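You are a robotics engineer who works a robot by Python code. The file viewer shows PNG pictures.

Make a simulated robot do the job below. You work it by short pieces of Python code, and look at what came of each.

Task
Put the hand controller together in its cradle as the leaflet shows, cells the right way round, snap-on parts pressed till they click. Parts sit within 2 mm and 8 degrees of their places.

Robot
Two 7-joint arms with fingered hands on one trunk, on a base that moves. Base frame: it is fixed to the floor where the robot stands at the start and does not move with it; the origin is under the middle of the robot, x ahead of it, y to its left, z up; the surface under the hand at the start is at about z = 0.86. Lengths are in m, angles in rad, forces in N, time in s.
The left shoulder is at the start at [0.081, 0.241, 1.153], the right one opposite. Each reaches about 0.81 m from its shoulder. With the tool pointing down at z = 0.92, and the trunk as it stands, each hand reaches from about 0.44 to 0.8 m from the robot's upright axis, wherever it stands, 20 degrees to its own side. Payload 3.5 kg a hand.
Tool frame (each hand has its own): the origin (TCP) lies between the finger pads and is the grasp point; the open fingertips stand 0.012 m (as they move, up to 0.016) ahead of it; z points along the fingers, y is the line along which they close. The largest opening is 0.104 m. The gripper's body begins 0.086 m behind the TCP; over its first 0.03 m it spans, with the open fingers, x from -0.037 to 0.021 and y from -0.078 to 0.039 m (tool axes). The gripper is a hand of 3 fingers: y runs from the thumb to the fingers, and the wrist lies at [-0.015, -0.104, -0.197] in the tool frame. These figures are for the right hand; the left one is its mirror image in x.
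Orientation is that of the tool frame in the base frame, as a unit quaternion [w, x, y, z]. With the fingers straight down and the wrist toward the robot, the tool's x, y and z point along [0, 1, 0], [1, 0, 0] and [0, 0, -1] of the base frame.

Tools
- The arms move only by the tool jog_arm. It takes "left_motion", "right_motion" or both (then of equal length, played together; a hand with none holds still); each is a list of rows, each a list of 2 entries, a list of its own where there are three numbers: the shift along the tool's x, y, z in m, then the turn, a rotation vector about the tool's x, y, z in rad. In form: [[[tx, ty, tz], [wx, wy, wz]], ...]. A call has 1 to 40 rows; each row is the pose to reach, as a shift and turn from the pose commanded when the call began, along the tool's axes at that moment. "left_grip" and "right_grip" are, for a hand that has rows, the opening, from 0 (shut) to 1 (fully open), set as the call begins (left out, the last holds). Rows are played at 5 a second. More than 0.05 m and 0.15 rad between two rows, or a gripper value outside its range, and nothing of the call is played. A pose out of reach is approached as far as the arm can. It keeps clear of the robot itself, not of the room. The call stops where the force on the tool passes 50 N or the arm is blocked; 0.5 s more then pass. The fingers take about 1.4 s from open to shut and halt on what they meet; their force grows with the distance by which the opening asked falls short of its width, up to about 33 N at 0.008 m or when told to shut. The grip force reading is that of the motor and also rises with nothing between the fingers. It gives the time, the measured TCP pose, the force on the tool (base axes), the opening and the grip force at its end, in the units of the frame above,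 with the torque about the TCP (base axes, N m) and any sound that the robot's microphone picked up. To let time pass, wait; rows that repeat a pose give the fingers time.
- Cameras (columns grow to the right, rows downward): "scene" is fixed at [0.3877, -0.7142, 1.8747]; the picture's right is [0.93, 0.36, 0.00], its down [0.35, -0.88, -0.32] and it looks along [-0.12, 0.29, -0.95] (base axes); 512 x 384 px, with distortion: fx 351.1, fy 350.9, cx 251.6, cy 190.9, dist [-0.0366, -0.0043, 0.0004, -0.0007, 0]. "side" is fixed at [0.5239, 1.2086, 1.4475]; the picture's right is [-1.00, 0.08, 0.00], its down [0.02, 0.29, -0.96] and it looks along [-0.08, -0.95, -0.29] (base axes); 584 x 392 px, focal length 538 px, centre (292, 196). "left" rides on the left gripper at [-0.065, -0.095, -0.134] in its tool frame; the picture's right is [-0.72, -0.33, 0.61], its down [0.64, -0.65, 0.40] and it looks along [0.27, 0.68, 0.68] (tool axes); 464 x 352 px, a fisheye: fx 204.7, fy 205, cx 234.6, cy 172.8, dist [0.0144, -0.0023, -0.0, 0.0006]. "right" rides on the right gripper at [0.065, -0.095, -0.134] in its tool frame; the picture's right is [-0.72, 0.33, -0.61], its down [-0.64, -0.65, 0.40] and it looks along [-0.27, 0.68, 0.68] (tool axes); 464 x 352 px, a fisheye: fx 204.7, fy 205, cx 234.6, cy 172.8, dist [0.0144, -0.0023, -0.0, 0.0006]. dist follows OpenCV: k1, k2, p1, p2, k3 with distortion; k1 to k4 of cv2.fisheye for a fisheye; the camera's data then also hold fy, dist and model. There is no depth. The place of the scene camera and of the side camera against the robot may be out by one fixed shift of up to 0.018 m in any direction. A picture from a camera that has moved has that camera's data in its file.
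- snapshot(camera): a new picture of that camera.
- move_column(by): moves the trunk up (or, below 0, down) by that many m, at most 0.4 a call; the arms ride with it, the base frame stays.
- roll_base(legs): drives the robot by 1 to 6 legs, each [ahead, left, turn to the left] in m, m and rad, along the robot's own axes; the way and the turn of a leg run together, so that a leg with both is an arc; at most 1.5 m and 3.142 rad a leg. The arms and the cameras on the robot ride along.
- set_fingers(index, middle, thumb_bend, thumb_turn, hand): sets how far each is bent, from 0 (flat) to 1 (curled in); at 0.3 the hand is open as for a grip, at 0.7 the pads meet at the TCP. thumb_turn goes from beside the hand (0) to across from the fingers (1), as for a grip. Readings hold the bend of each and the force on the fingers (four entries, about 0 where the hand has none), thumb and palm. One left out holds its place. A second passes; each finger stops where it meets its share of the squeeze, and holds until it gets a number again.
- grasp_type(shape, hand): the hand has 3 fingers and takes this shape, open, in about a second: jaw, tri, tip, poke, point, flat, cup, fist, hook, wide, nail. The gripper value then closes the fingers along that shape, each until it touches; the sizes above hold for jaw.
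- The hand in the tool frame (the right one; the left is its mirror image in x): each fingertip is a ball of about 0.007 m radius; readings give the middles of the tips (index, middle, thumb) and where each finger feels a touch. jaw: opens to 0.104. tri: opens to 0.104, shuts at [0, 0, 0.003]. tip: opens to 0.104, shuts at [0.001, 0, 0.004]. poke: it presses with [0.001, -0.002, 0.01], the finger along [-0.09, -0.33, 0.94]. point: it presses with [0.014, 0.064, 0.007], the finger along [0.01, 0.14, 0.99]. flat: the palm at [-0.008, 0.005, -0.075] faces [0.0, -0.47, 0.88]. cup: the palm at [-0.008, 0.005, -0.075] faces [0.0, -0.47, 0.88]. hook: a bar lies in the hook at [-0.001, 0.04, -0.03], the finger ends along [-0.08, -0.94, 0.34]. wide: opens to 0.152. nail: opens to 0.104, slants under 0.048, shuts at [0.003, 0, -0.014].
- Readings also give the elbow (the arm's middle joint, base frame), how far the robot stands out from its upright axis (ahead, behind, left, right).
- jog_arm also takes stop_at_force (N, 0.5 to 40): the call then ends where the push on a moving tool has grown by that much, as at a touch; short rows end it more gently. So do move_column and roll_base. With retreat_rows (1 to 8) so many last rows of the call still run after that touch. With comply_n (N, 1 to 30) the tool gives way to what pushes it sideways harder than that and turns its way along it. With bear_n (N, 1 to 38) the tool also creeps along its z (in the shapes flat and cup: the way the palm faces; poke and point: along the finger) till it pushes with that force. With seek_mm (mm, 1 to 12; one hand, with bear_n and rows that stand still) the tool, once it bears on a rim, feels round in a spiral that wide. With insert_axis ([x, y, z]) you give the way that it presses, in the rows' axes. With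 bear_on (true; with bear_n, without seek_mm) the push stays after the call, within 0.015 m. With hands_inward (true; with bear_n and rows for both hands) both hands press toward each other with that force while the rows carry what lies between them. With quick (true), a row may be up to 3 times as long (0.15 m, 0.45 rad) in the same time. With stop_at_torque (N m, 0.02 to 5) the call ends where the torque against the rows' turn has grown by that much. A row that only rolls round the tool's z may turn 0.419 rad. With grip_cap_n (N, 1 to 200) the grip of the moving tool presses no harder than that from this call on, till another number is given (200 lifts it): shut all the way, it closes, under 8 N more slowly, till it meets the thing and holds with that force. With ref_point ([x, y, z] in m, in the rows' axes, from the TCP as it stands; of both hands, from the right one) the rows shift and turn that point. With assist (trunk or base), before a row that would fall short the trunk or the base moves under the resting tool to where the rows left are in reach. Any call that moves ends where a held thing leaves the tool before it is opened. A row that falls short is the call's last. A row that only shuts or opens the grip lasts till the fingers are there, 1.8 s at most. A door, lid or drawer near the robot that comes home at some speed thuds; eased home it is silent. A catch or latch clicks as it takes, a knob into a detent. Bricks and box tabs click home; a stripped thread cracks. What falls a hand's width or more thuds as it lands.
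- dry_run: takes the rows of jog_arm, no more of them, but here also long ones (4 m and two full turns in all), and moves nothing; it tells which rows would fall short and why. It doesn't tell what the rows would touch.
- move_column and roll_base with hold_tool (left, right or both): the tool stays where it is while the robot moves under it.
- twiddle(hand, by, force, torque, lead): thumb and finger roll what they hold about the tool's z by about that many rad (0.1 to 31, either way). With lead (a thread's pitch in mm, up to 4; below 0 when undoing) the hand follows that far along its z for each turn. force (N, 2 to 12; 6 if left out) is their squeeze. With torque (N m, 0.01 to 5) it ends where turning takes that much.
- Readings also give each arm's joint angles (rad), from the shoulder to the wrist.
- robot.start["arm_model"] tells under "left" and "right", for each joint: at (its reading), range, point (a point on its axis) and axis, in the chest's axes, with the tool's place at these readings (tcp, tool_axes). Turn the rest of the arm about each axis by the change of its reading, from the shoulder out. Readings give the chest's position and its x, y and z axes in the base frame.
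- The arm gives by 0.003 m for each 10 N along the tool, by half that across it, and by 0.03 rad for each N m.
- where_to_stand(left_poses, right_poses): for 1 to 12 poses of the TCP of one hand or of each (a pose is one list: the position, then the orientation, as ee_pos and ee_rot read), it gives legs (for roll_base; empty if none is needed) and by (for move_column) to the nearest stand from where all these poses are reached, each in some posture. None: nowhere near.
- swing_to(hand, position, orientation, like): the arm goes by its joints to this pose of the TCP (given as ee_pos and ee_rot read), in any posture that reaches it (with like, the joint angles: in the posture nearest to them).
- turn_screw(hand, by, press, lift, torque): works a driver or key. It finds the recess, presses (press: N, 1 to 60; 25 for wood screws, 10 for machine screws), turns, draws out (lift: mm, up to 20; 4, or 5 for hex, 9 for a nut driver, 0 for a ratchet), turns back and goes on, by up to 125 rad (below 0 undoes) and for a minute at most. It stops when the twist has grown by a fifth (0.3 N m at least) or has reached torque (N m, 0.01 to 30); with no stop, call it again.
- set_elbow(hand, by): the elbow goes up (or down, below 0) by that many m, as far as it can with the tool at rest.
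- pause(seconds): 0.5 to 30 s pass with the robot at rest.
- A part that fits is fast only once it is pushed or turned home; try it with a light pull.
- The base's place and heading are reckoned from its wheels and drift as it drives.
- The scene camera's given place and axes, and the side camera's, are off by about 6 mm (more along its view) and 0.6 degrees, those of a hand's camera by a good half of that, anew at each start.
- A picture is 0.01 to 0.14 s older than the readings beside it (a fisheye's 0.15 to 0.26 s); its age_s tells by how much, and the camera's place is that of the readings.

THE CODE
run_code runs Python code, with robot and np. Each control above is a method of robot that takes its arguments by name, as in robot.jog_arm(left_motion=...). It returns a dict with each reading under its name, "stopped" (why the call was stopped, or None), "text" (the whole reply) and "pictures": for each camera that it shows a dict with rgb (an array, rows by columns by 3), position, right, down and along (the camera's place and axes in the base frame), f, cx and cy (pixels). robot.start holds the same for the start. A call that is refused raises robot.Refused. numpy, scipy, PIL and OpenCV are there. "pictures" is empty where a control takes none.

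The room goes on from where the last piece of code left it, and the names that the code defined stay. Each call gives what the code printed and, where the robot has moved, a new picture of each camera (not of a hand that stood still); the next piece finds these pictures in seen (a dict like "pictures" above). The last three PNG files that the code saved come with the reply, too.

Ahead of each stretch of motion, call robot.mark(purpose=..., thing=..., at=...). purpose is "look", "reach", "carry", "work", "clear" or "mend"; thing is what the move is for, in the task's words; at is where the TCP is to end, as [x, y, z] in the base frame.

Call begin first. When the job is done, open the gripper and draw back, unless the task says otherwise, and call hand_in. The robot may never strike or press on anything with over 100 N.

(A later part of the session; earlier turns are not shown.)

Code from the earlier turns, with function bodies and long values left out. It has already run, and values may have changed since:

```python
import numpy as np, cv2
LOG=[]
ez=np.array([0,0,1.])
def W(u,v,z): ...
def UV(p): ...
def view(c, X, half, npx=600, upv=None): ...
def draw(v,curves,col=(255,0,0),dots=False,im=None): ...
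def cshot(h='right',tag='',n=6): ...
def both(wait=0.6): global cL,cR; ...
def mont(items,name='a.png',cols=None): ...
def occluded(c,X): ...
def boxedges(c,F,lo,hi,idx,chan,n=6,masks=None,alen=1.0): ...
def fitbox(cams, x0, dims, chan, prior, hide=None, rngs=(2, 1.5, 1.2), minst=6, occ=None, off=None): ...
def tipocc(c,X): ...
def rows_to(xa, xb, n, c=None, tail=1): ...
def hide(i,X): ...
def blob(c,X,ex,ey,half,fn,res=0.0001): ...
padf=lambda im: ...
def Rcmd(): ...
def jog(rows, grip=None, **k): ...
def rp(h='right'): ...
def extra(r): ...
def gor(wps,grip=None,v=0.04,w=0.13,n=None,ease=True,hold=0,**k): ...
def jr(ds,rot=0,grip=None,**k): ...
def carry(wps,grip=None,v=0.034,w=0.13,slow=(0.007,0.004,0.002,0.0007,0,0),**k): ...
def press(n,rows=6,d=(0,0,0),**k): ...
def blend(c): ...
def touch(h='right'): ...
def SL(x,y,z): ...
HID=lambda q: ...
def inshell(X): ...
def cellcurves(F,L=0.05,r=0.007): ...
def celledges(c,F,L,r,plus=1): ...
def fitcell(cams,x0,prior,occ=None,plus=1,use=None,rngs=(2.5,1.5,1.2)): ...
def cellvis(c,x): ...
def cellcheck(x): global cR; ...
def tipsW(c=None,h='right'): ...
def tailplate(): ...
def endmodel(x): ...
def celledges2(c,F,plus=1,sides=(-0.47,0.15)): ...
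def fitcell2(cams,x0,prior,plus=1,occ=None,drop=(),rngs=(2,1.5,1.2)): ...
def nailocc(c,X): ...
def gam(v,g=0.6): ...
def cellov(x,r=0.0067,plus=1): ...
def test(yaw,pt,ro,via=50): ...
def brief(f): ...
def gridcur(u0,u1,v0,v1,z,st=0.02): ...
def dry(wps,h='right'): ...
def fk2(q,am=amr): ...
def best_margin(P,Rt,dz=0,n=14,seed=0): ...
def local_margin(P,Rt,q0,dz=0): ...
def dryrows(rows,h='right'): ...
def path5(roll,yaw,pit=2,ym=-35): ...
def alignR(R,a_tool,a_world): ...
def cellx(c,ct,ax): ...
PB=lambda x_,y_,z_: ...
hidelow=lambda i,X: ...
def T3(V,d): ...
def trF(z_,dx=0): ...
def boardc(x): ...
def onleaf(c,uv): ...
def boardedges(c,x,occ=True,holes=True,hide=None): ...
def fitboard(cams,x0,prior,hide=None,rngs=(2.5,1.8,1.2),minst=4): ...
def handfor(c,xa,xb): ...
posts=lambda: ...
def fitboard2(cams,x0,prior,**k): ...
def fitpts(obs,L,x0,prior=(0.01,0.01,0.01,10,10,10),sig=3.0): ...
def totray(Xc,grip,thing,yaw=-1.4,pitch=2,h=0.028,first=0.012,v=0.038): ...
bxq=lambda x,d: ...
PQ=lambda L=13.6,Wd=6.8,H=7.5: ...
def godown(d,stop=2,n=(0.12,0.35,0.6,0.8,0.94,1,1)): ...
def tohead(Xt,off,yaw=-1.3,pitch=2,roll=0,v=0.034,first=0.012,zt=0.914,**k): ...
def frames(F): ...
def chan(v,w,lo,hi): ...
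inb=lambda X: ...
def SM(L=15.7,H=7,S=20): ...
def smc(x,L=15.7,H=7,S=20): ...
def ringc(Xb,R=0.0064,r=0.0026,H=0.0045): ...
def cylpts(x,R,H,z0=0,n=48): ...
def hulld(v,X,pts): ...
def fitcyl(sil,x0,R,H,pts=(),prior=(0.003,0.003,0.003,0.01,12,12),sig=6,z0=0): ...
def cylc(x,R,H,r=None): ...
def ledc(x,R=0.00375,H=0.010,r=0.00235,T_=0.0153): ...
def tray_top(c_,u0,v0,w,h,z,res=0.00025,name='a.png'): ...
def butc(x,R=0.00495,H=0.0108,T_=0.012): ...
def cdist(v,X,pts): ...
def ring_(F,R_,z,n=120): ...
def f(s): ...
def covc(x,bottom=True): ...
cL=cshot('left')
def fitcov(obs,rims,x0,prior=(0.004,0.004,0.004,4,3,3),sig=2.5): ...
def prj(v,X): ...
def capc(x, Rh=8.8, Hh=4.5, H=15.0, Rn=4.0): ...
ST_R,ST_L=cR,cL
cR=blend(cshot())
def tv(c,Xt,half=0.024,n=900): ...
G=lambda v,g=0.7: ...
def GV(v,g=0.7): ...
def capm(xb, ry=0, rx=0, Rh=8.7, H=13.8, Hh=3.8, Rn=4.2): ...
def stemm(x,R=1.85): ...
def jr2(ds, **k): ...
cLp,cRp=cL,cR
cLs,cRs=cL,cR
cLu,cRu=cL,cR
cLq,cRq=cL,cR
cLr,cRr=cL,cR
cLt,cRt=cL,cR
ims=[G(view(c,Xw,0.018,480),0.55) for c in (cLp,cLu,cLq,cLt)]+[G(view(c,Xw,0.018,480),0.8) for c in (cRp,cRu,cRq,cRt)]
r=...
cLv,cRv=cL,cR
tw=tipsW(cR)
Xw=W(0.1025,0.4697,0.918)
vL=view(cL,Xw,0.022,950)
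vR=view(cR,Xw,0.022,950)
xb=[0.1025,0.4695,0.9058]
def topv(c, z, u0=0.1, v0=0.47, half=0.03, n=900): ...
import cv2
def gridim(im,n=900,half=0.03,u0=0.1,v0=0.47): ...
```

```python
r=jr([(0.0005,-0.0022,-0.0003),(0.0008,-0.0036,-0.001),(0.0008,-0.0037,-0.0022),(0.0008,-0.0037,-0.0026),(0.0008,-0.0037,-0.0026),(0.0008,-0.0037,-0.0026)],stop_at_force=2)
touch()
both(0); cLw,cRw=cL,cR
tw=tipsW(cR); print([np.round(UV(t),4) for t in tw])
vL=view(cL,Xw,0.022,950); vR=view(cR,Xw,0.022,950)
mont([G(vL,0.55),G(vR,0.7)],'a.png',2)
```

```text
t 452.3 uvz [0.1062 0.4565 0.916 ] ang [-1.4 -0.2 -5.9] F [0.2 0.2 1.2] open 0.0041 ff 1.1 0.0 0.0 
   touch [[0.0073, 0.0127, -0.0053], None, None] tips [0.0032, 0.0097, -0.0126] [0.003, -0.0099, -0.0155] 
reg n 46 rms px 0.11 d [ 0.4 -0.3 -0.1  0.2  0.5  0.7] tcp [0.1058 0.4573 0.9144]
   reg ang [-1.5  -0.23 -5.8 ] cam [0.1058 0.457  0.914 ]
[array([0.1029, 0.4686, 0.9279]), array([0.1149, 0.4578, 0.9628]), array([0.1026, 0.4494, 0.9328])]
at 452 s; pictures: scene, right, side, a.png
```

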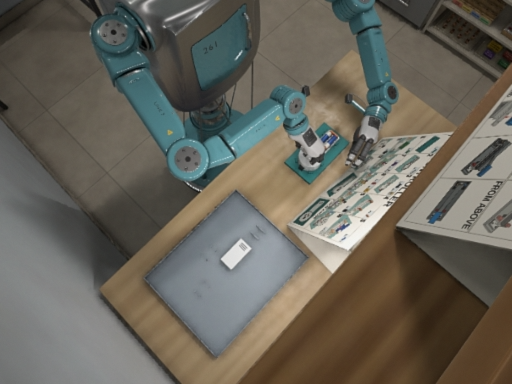

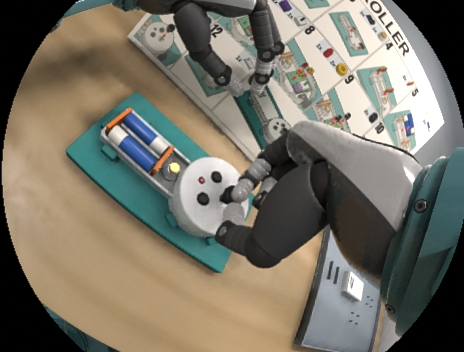

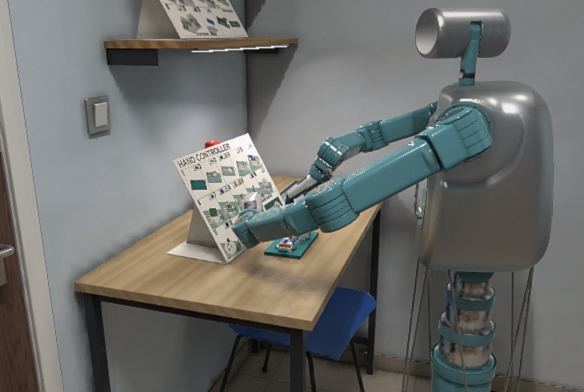

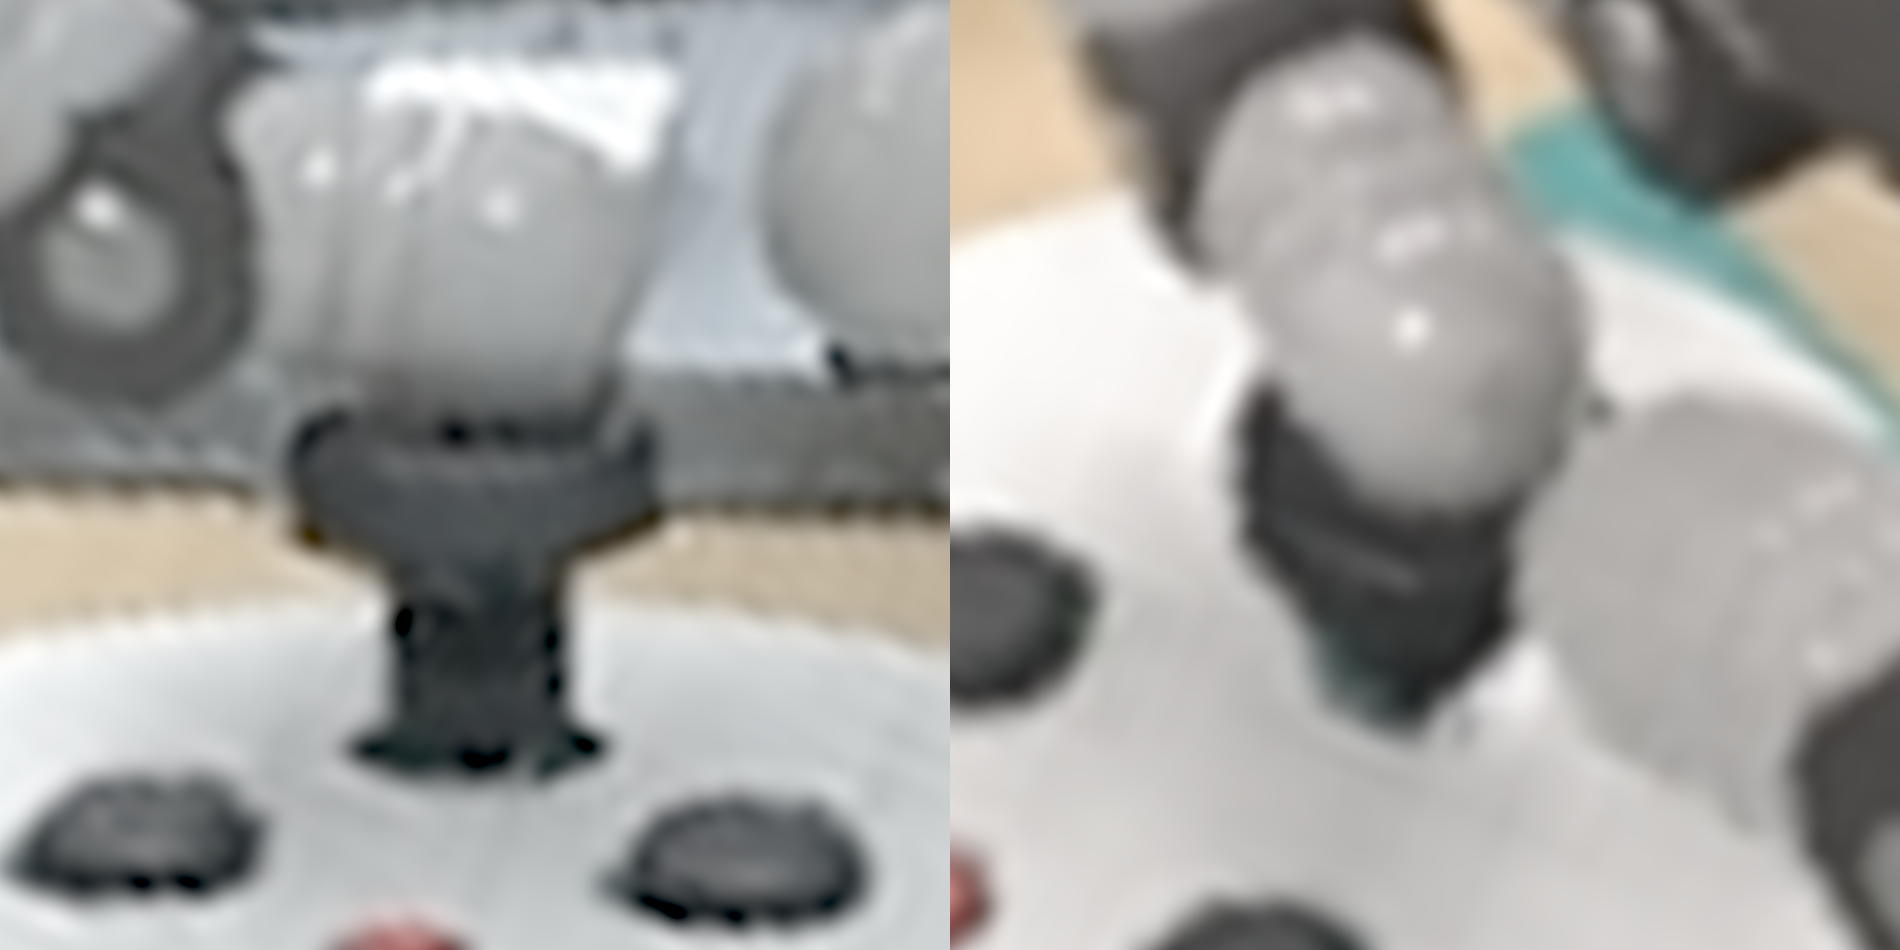

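```python
r=press(7,rows=8,d=(0,-0.0007,0))
touch(); print([ln for ln in r['text'].split('\n') if 'mean' in ln or 'heard' in ln])
both(0); cLx,cRx=cL,cR
vL=view(cL,Xw,0.022,950); vR=view(cR,Xw,0.022,950)
mont([G(vL,0.55),G(vR,0.7)],'a.png',2)
```

```text
t 454.3 uvz [0.1057 0.4564 0.9131] ang [-1.3 -0.3 -5.5] F [0.3 0.  6.3] open 0.0043 ff 7.0 0.1 0.1 
   touch [[0.006, 0.0122, -0.0071], None, None] tips [0.0038, 0.0091, -0.0139] [0.003, -0.0099, -0.0155] 
['left_mean force: [-0.22, -0.04, -0.09]', 'right_mean force: [0.54, 0.01, 5.27]']
reg n 45 rms px 0.15 d [ 0.5  0.   0.9 -0.5  0.5 -0.2] tcp [0.1052 0.4571 0.911 ]
   reg ang [-1.42 -0.43 -5.42] cam [0.1045 0.4564 0.9113]
at 454 s; pictures: scene, side, a.png
```

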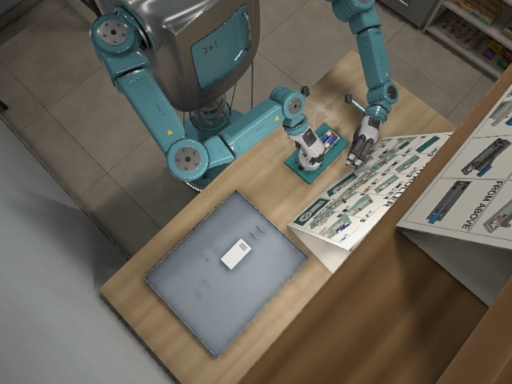

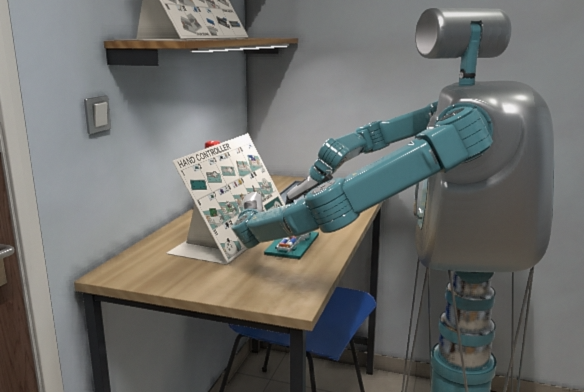

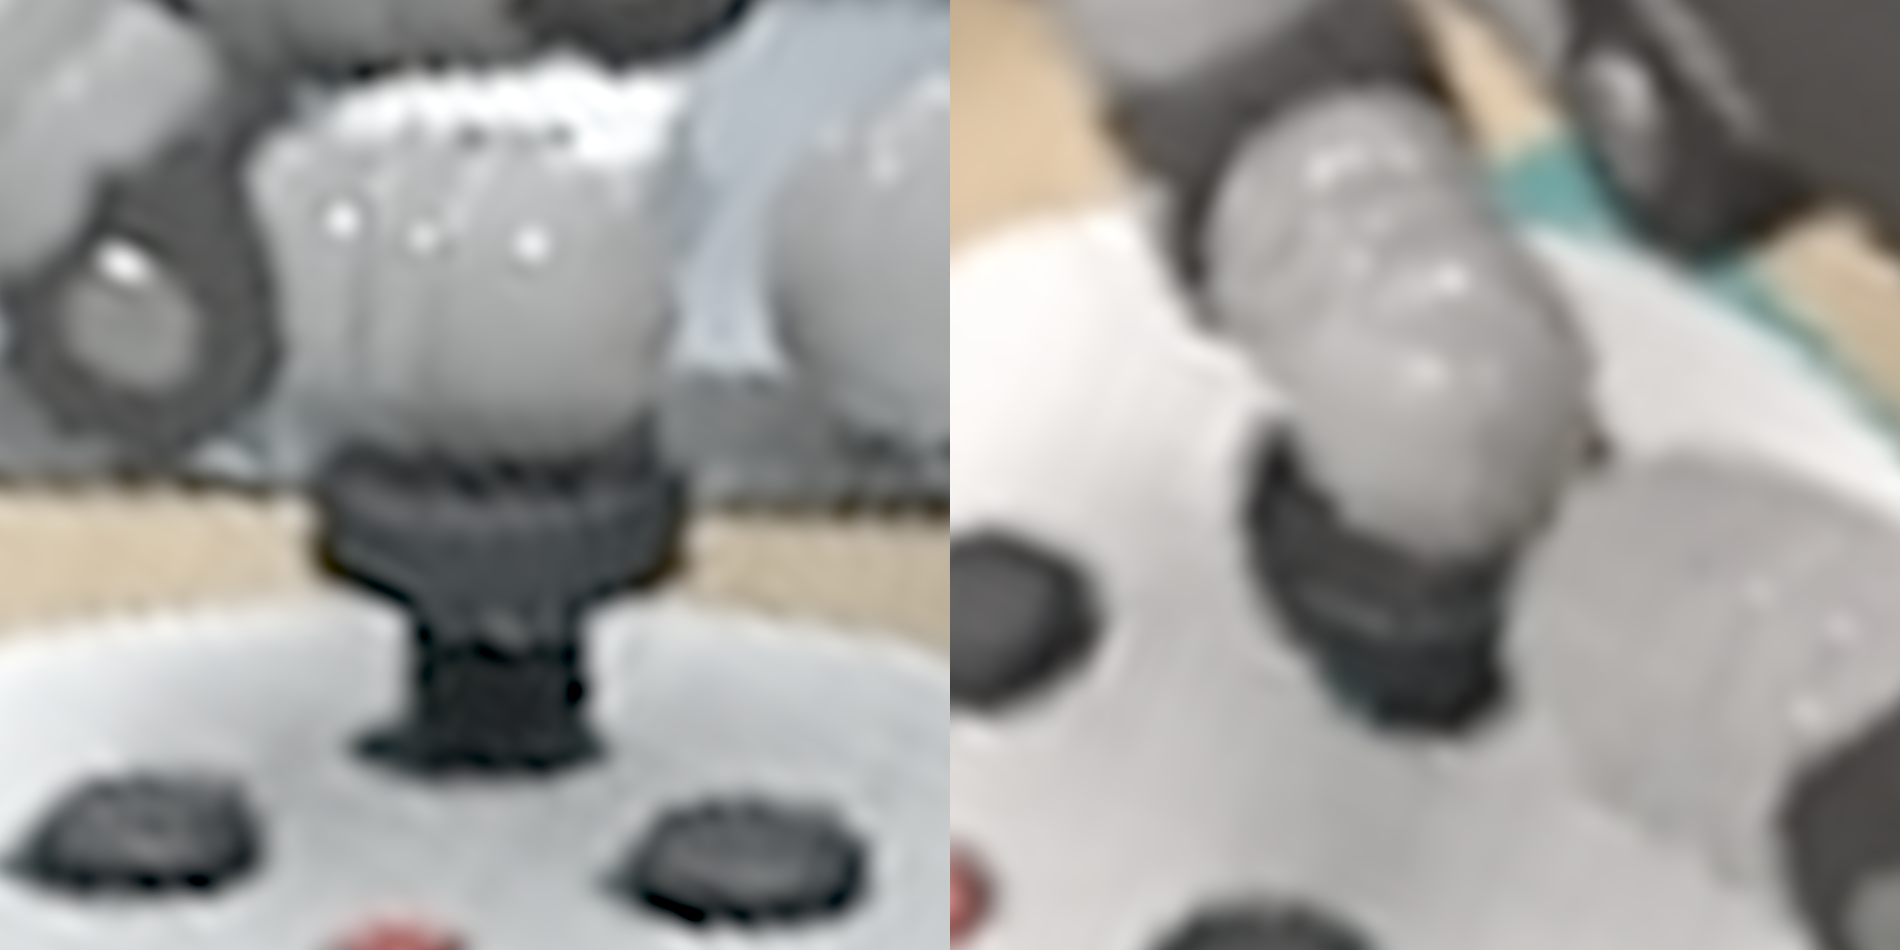

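```python
Xz=W(0.1025,0.4697,0.911)
def hl(im):
    im=im.copy()
    for y in range(0,im.shape[0],40): cv2.line(im,(0,y),(im.shape[1],y),(255,80,0) if y%200==0 else (0,170,255),1)
    return im
mont([hl(G(view(c,Xz,0.016,640),0.55)) for c in (cLp,cLs,cLu,cLv,cLw,cLx)],'a.png',3)
print(r['text'][-500:])
```

```text
099, -0.0155]]
right_touch: [[0.006, 0.0122, -0.0071], -, -]
right_joint angles: [1.267, 0.314, -1.487, 1.778, 0.637, -1.534, 1.454]
right_elbow: [0.1341, -0.4766, 1.1184]
right joints allow a turn about the tool's z of: [1.92, -2.618]
trunk travel left (down, up): [-0.331, 0.423]
robot x, y, heading: [-0.0507, -0.0692, -0.401]
stands out: [0.621, 0.24, 0.421, 0.36]
chest position: [-0.015, -0.0809, 1.2363]
chest axes: [[0.9163, -0.387, -0.1034], [0.3891, 0.9212, 0.0], [0.0953, -0.0402, 0.9946]]
at 454 s; pictures: a.png
```

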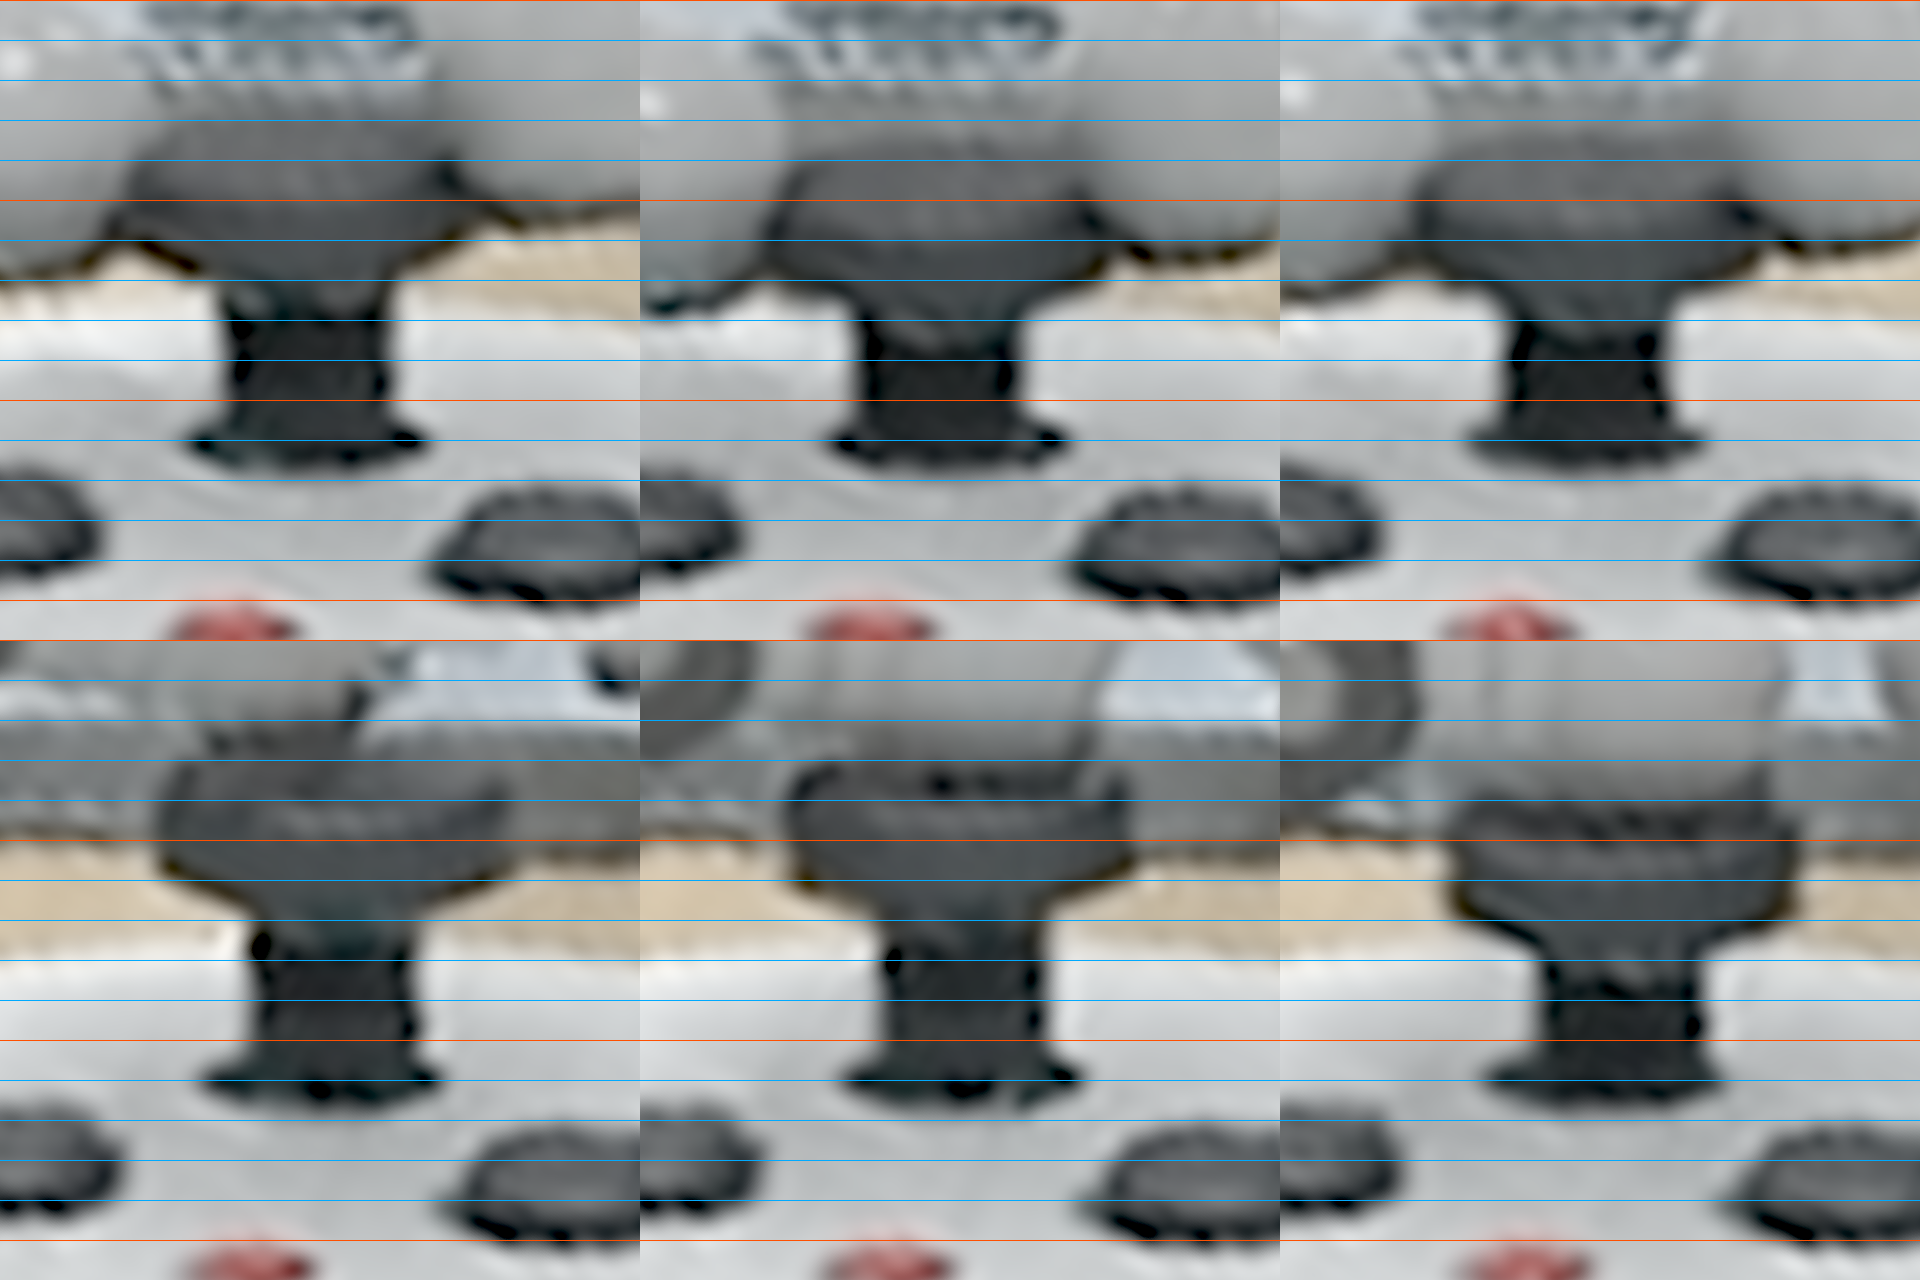

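```python
r=press(10,rows=6)
touch(); print([ln for ln in r['text'].split('\n') if 'mean' in ln or 'heard' in ln])
both(0); cLy,cRy=cL,cR
mont([hl(G(view(c,Xz,0.016,640),0.55)) for c in (cLs,cLx,cLy)]+[gridim(topv(c,0.9045))[100:740,130:770] for c in (cRs,cRx,cRy)],'a.png',3)
```

```text
t 455.6 uvz [0.1052 0.4567 0.9131] ang [-1.3 -0.5 -5.1] F [ 0.7 -0.8  9.6] open 0.0045 ff 10.1 0.1 0.0 
   touch [[0.0061, 0.0128, -0.0069], None, None] tips [0.0038, 0.0091, -0.0139] [0.003, -0.0099, -0.0155] 
['left_mean force: [-0.16, 0.25, -0.03]', 'right_mean force: [-0.04, 0.1, 9.62]']
reg n 45 rms px 0.09 d [ 0.4 -0.6 -0.   0.6  1.4 -1.7] tcp [0.1047 0.4573 0.9116]
   reg ang [-1.4  -0.5  -5.25] cam [0.1047 0.4566 0.911 ]
at 456 s; pictures: scene, side, a.png
```

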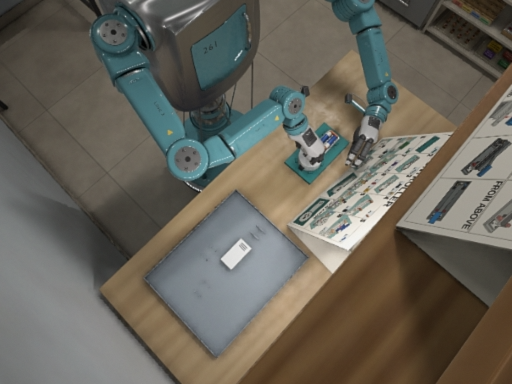

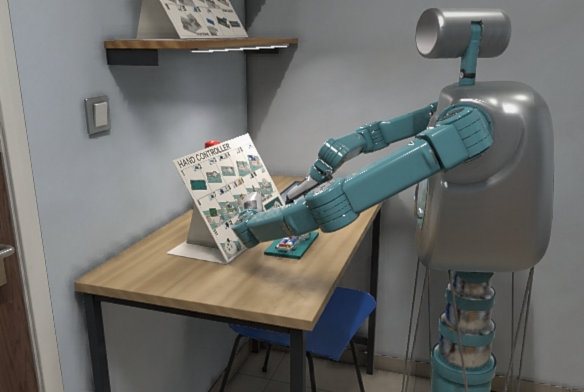

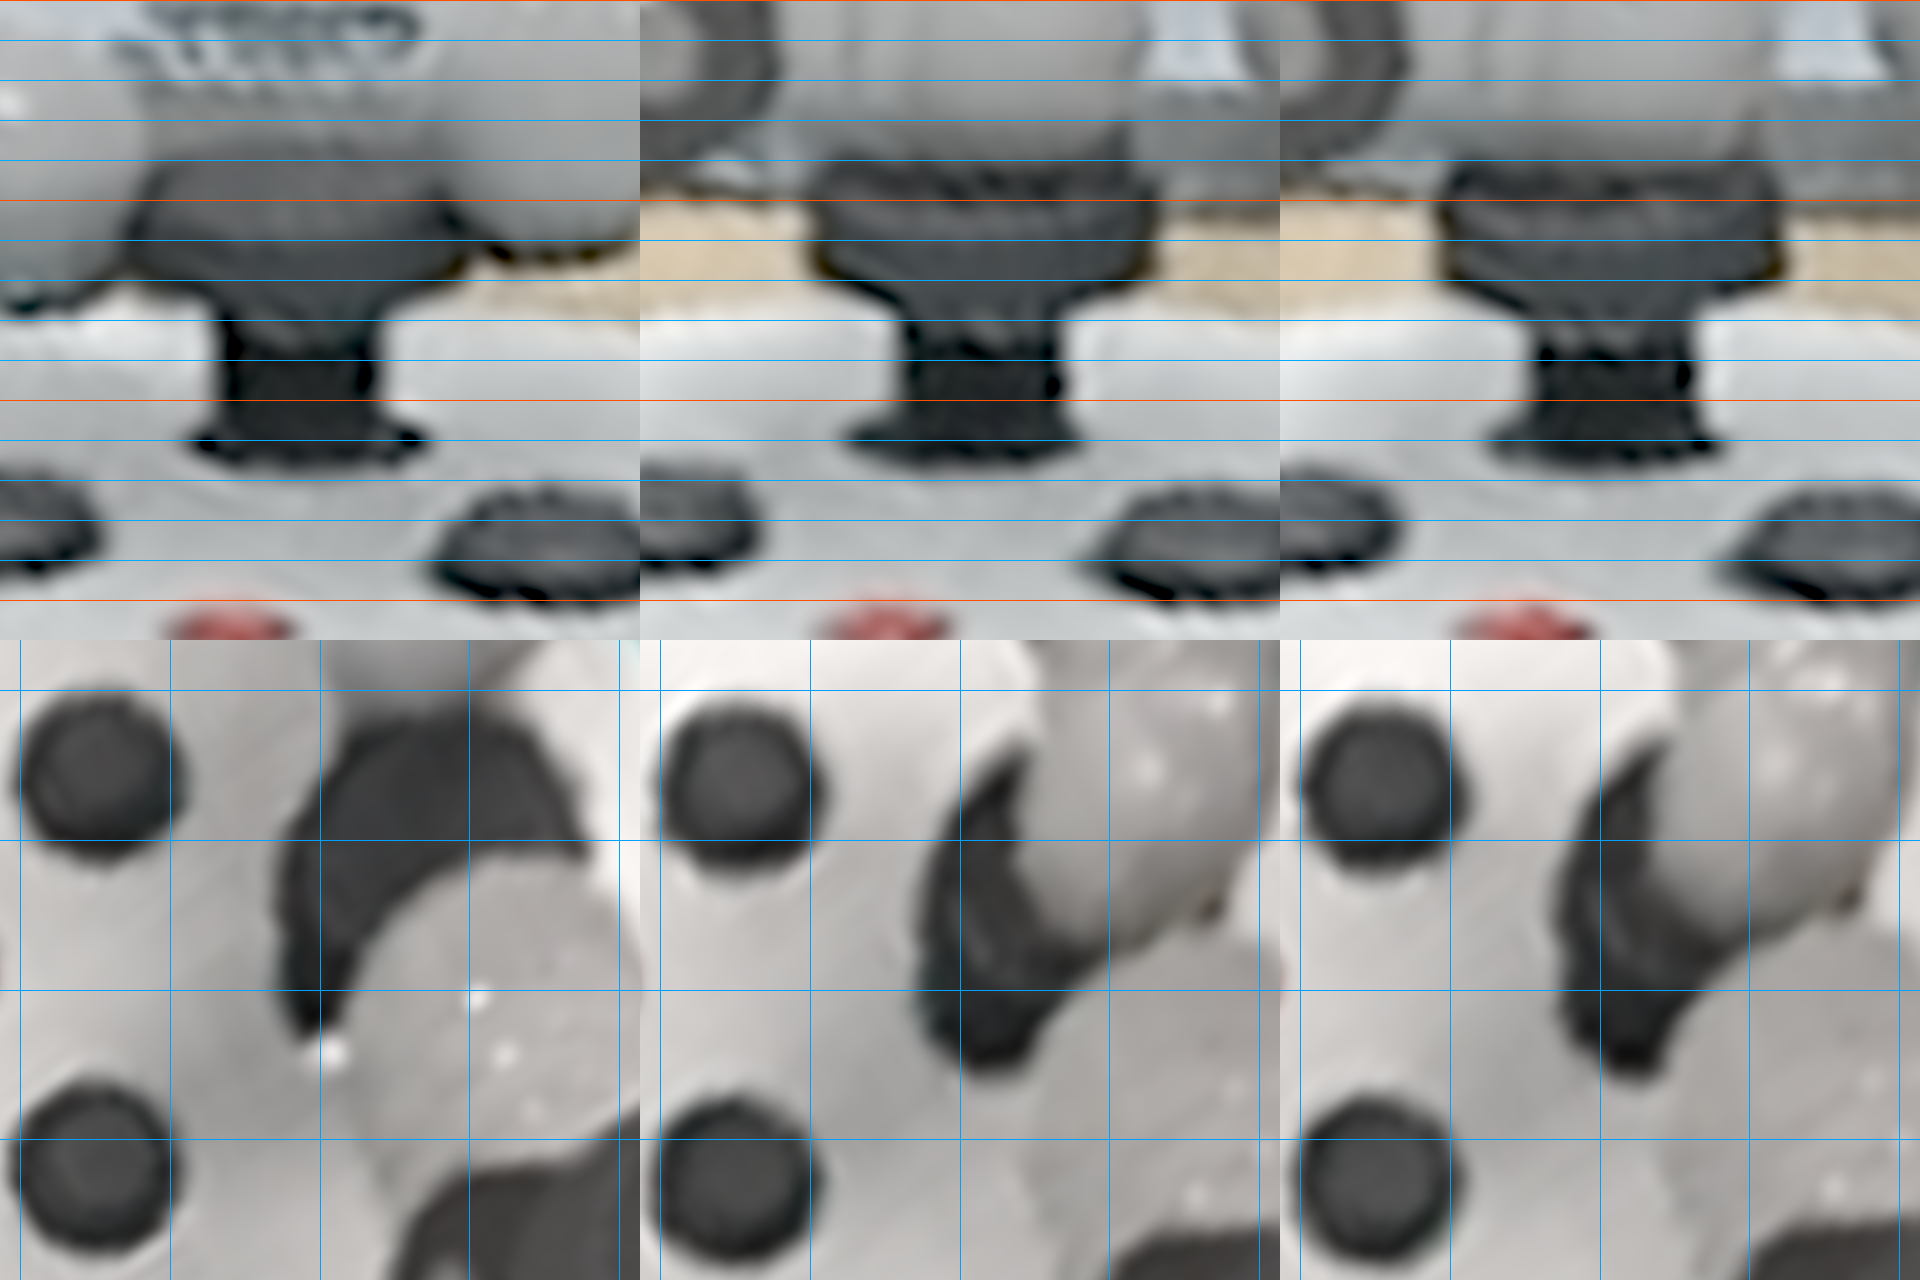

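```python
r=jr([(0,0.0001,0.003),(0,0.0002,0.006),(0,0.0003,0.009),(0,0.0003,0.0115),(0,0.0003,0.0115),(0,0.0003,0.0115)])
touch(); print([ln for ln in r['text'].split('\n') if 'mean' in ln or 'heard' in ln])
both(0); cLz,cRz=cL,cR
mont([hl(G(view(c,Xz,0.016,640),0.55)) for c in (cLv,cLy,cLz)]+[gridim(topv(c,0.9045))[100:740,130:770] for c in (cRv,cRy,cRz)],'a.png',3)
```

```text
t 457.1 uvz [0.1068 0.4563 0.9192] ang [-1.5 -0.1 -5.8] F [ 0.2  0.2 -0.1] open 0.0054 ff 0.1 0.0 0.0 
   touch None tips [0.0039, 0.0103, -0.013] [0.003, -0.0099, -0.0155] 
['left_mean force: [0.03, -0.09, -0.07]', 'right_mean force: [0.33, 0.05, -0.1]']
reg n 43 rms px 0.09 d [ 0.2 -0.6  1.6 -1.  -0.3  1.4] tcp [0.1065 0.4567 0.918 ]
   reg ang [-1.47 -0.21 -5.81] cam [0.1062 0.4554 0.919 ]
at 457 s; pictures: scene, right, side, a.png
```

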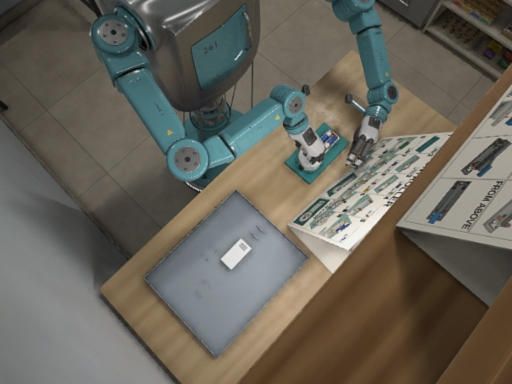

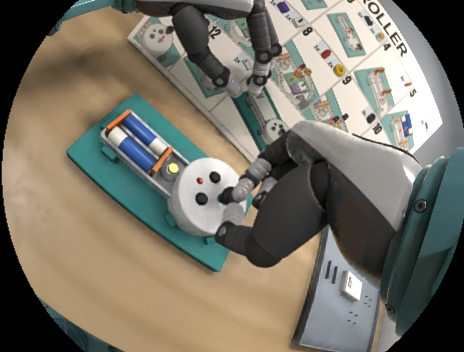

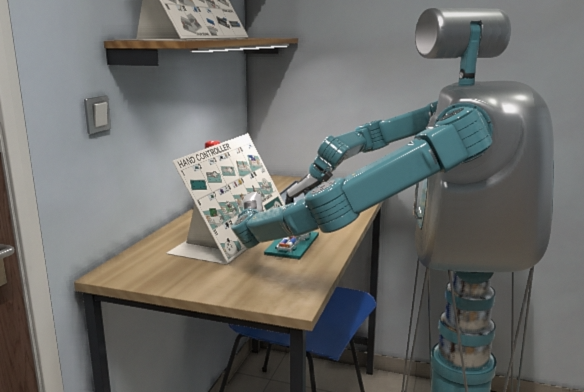

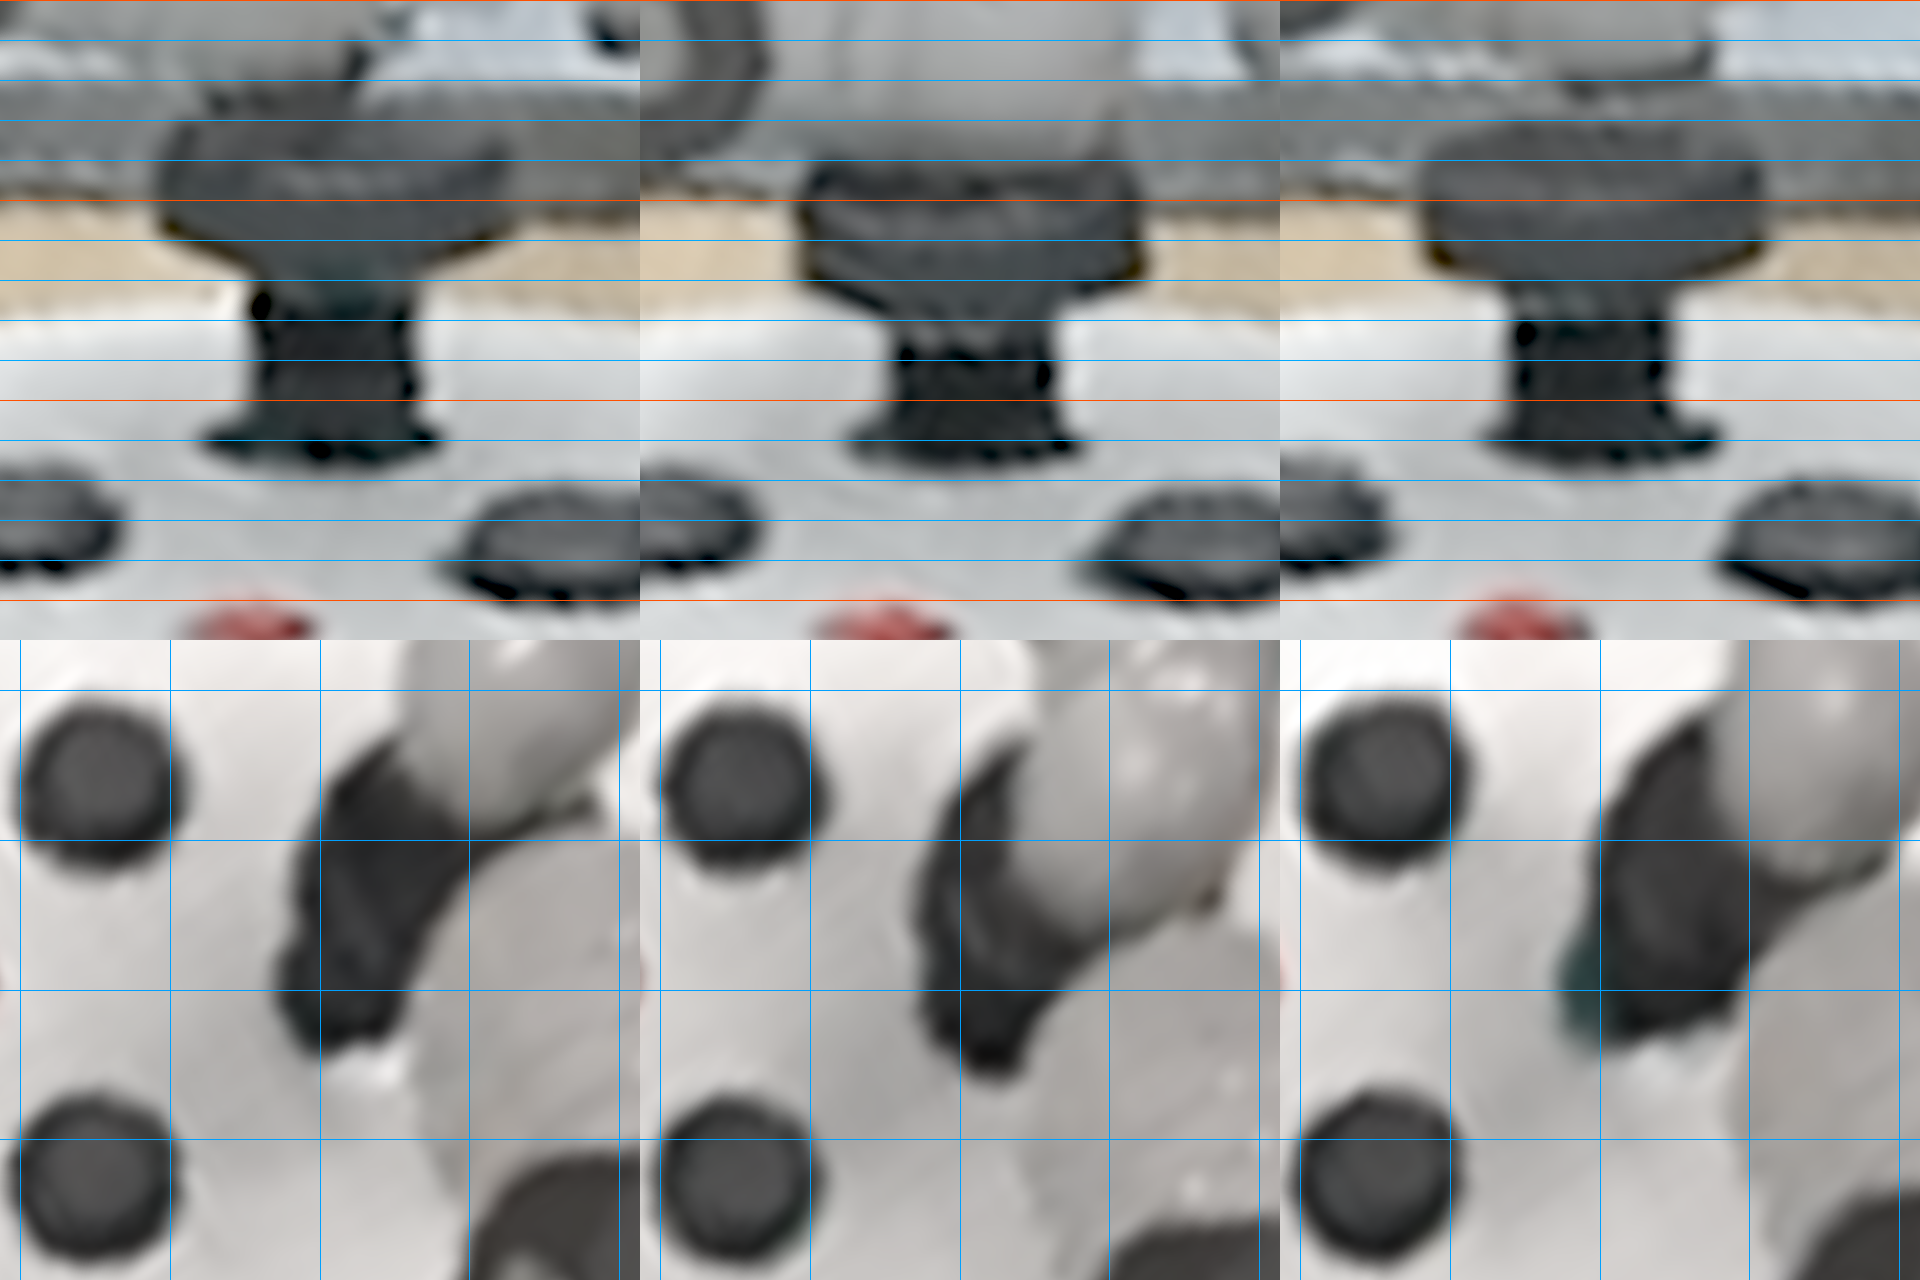

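```python
s=robot.snapshot(camera='right')
print([k for k in s.keys()]); print(s['text'][:600])
print(brief(cshot))
for L in LOG[-9:]:
    print(L['t'],np.round(UV(L['right_ee_pos']),4),L.get('right_wrist_force'),L.get('right_mean force'),L.get('right_wrist_torque'),L.get('heard'))
```

```text
['stopped', 'text', 'taken', 'pictures']
taken
shot + NULL h, n tag (3) =p; np zeros + NULL|self (352, 464) np uint8 (2) =m; cv2 circle + NULL|self m (234, 173) 226 1 -1 (5) ; m, p 'mask' =; cal + NULL p (1) RET;
444.7 [0.1039 0.47   0.9103] [0.7, 0.5, 0.2] [0.16, -0.2, 0.06] [0.01, 0.01, 0.03] None
445.8 [0.1036 0.471  0.9126] [-0.4, 0.4, -0.6] [-0.21, -0.09, -0.72] [-0.02, -0.02, 0.01] None
447.2 [0.1046 0.4698 0.9097] [0.5, 0.3, 0.0] [0.31, -0.13, 0.83] [0.0, -0.01, -0.03] None
449.4 [0.1033 0.4686 0.917 ] [0.2, -0.1, 0.4] None [-0.02, 0.05, 0.01] None
450.9 [0.1034 0.461  0.9178] [-1.0, 0.0, -0.2] [0.05, 0.27, 0.32] [-0.01, -0.05, -0.01] None
452.3 [0.1062 0.4565 0.916 ] [0.1, -0.3, 1.2] [0.09, -0.38, 1.48] [-0.02, 0.0, -0.02] None
454.3 [0.1057 0.4564 0.9131] [-0.1, -0.3, 6.3] [0.54, 0.01, 5.27] [0.03, -0.12, 0.0] None
455.6 [0.1052 0.4567 0.9131] [-1.0, -0.4, 9.6] [-0.04, 0.1, 9.62] [0.01, -0.14, 0.0] None
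457.1 [0.1068 0.4563 0.9192] [0.1, -0.3, -0.1] [0.33, 0.05, -0.1] [0.01, 0.01, 0.01] None
at 457 s; pictures: none, as the robot has not moved
```

```python
def tz(c,g=0.9,u0=0.1025,v0=0.470,half=0.013,n=480,z=0.9045):
    im=topv(c,z,u0,v0,half,n); return np.clip(255*(np.clip(im,0,255)/255.)**g,0,255).astype(np.uint8)
mont([tz(c) for c in (ST_R,cRp,cRs,cRu,cRq,cRr,cRt,cRv,cRw,cRx,cRy,cRz)],'a.png',4)
Xz2=W(0.1025,0.470,0.905)
mont([G(view(c,Xz2,0.010,480),0.6) for c in (ST_L,cLp,cLs,cLu,cLq,cLr,cLt,cLv,cLw,cLx,cLy,cLz)],'b.png',4)
```

```text
at 457 s; pictures: a.png, b.png
```

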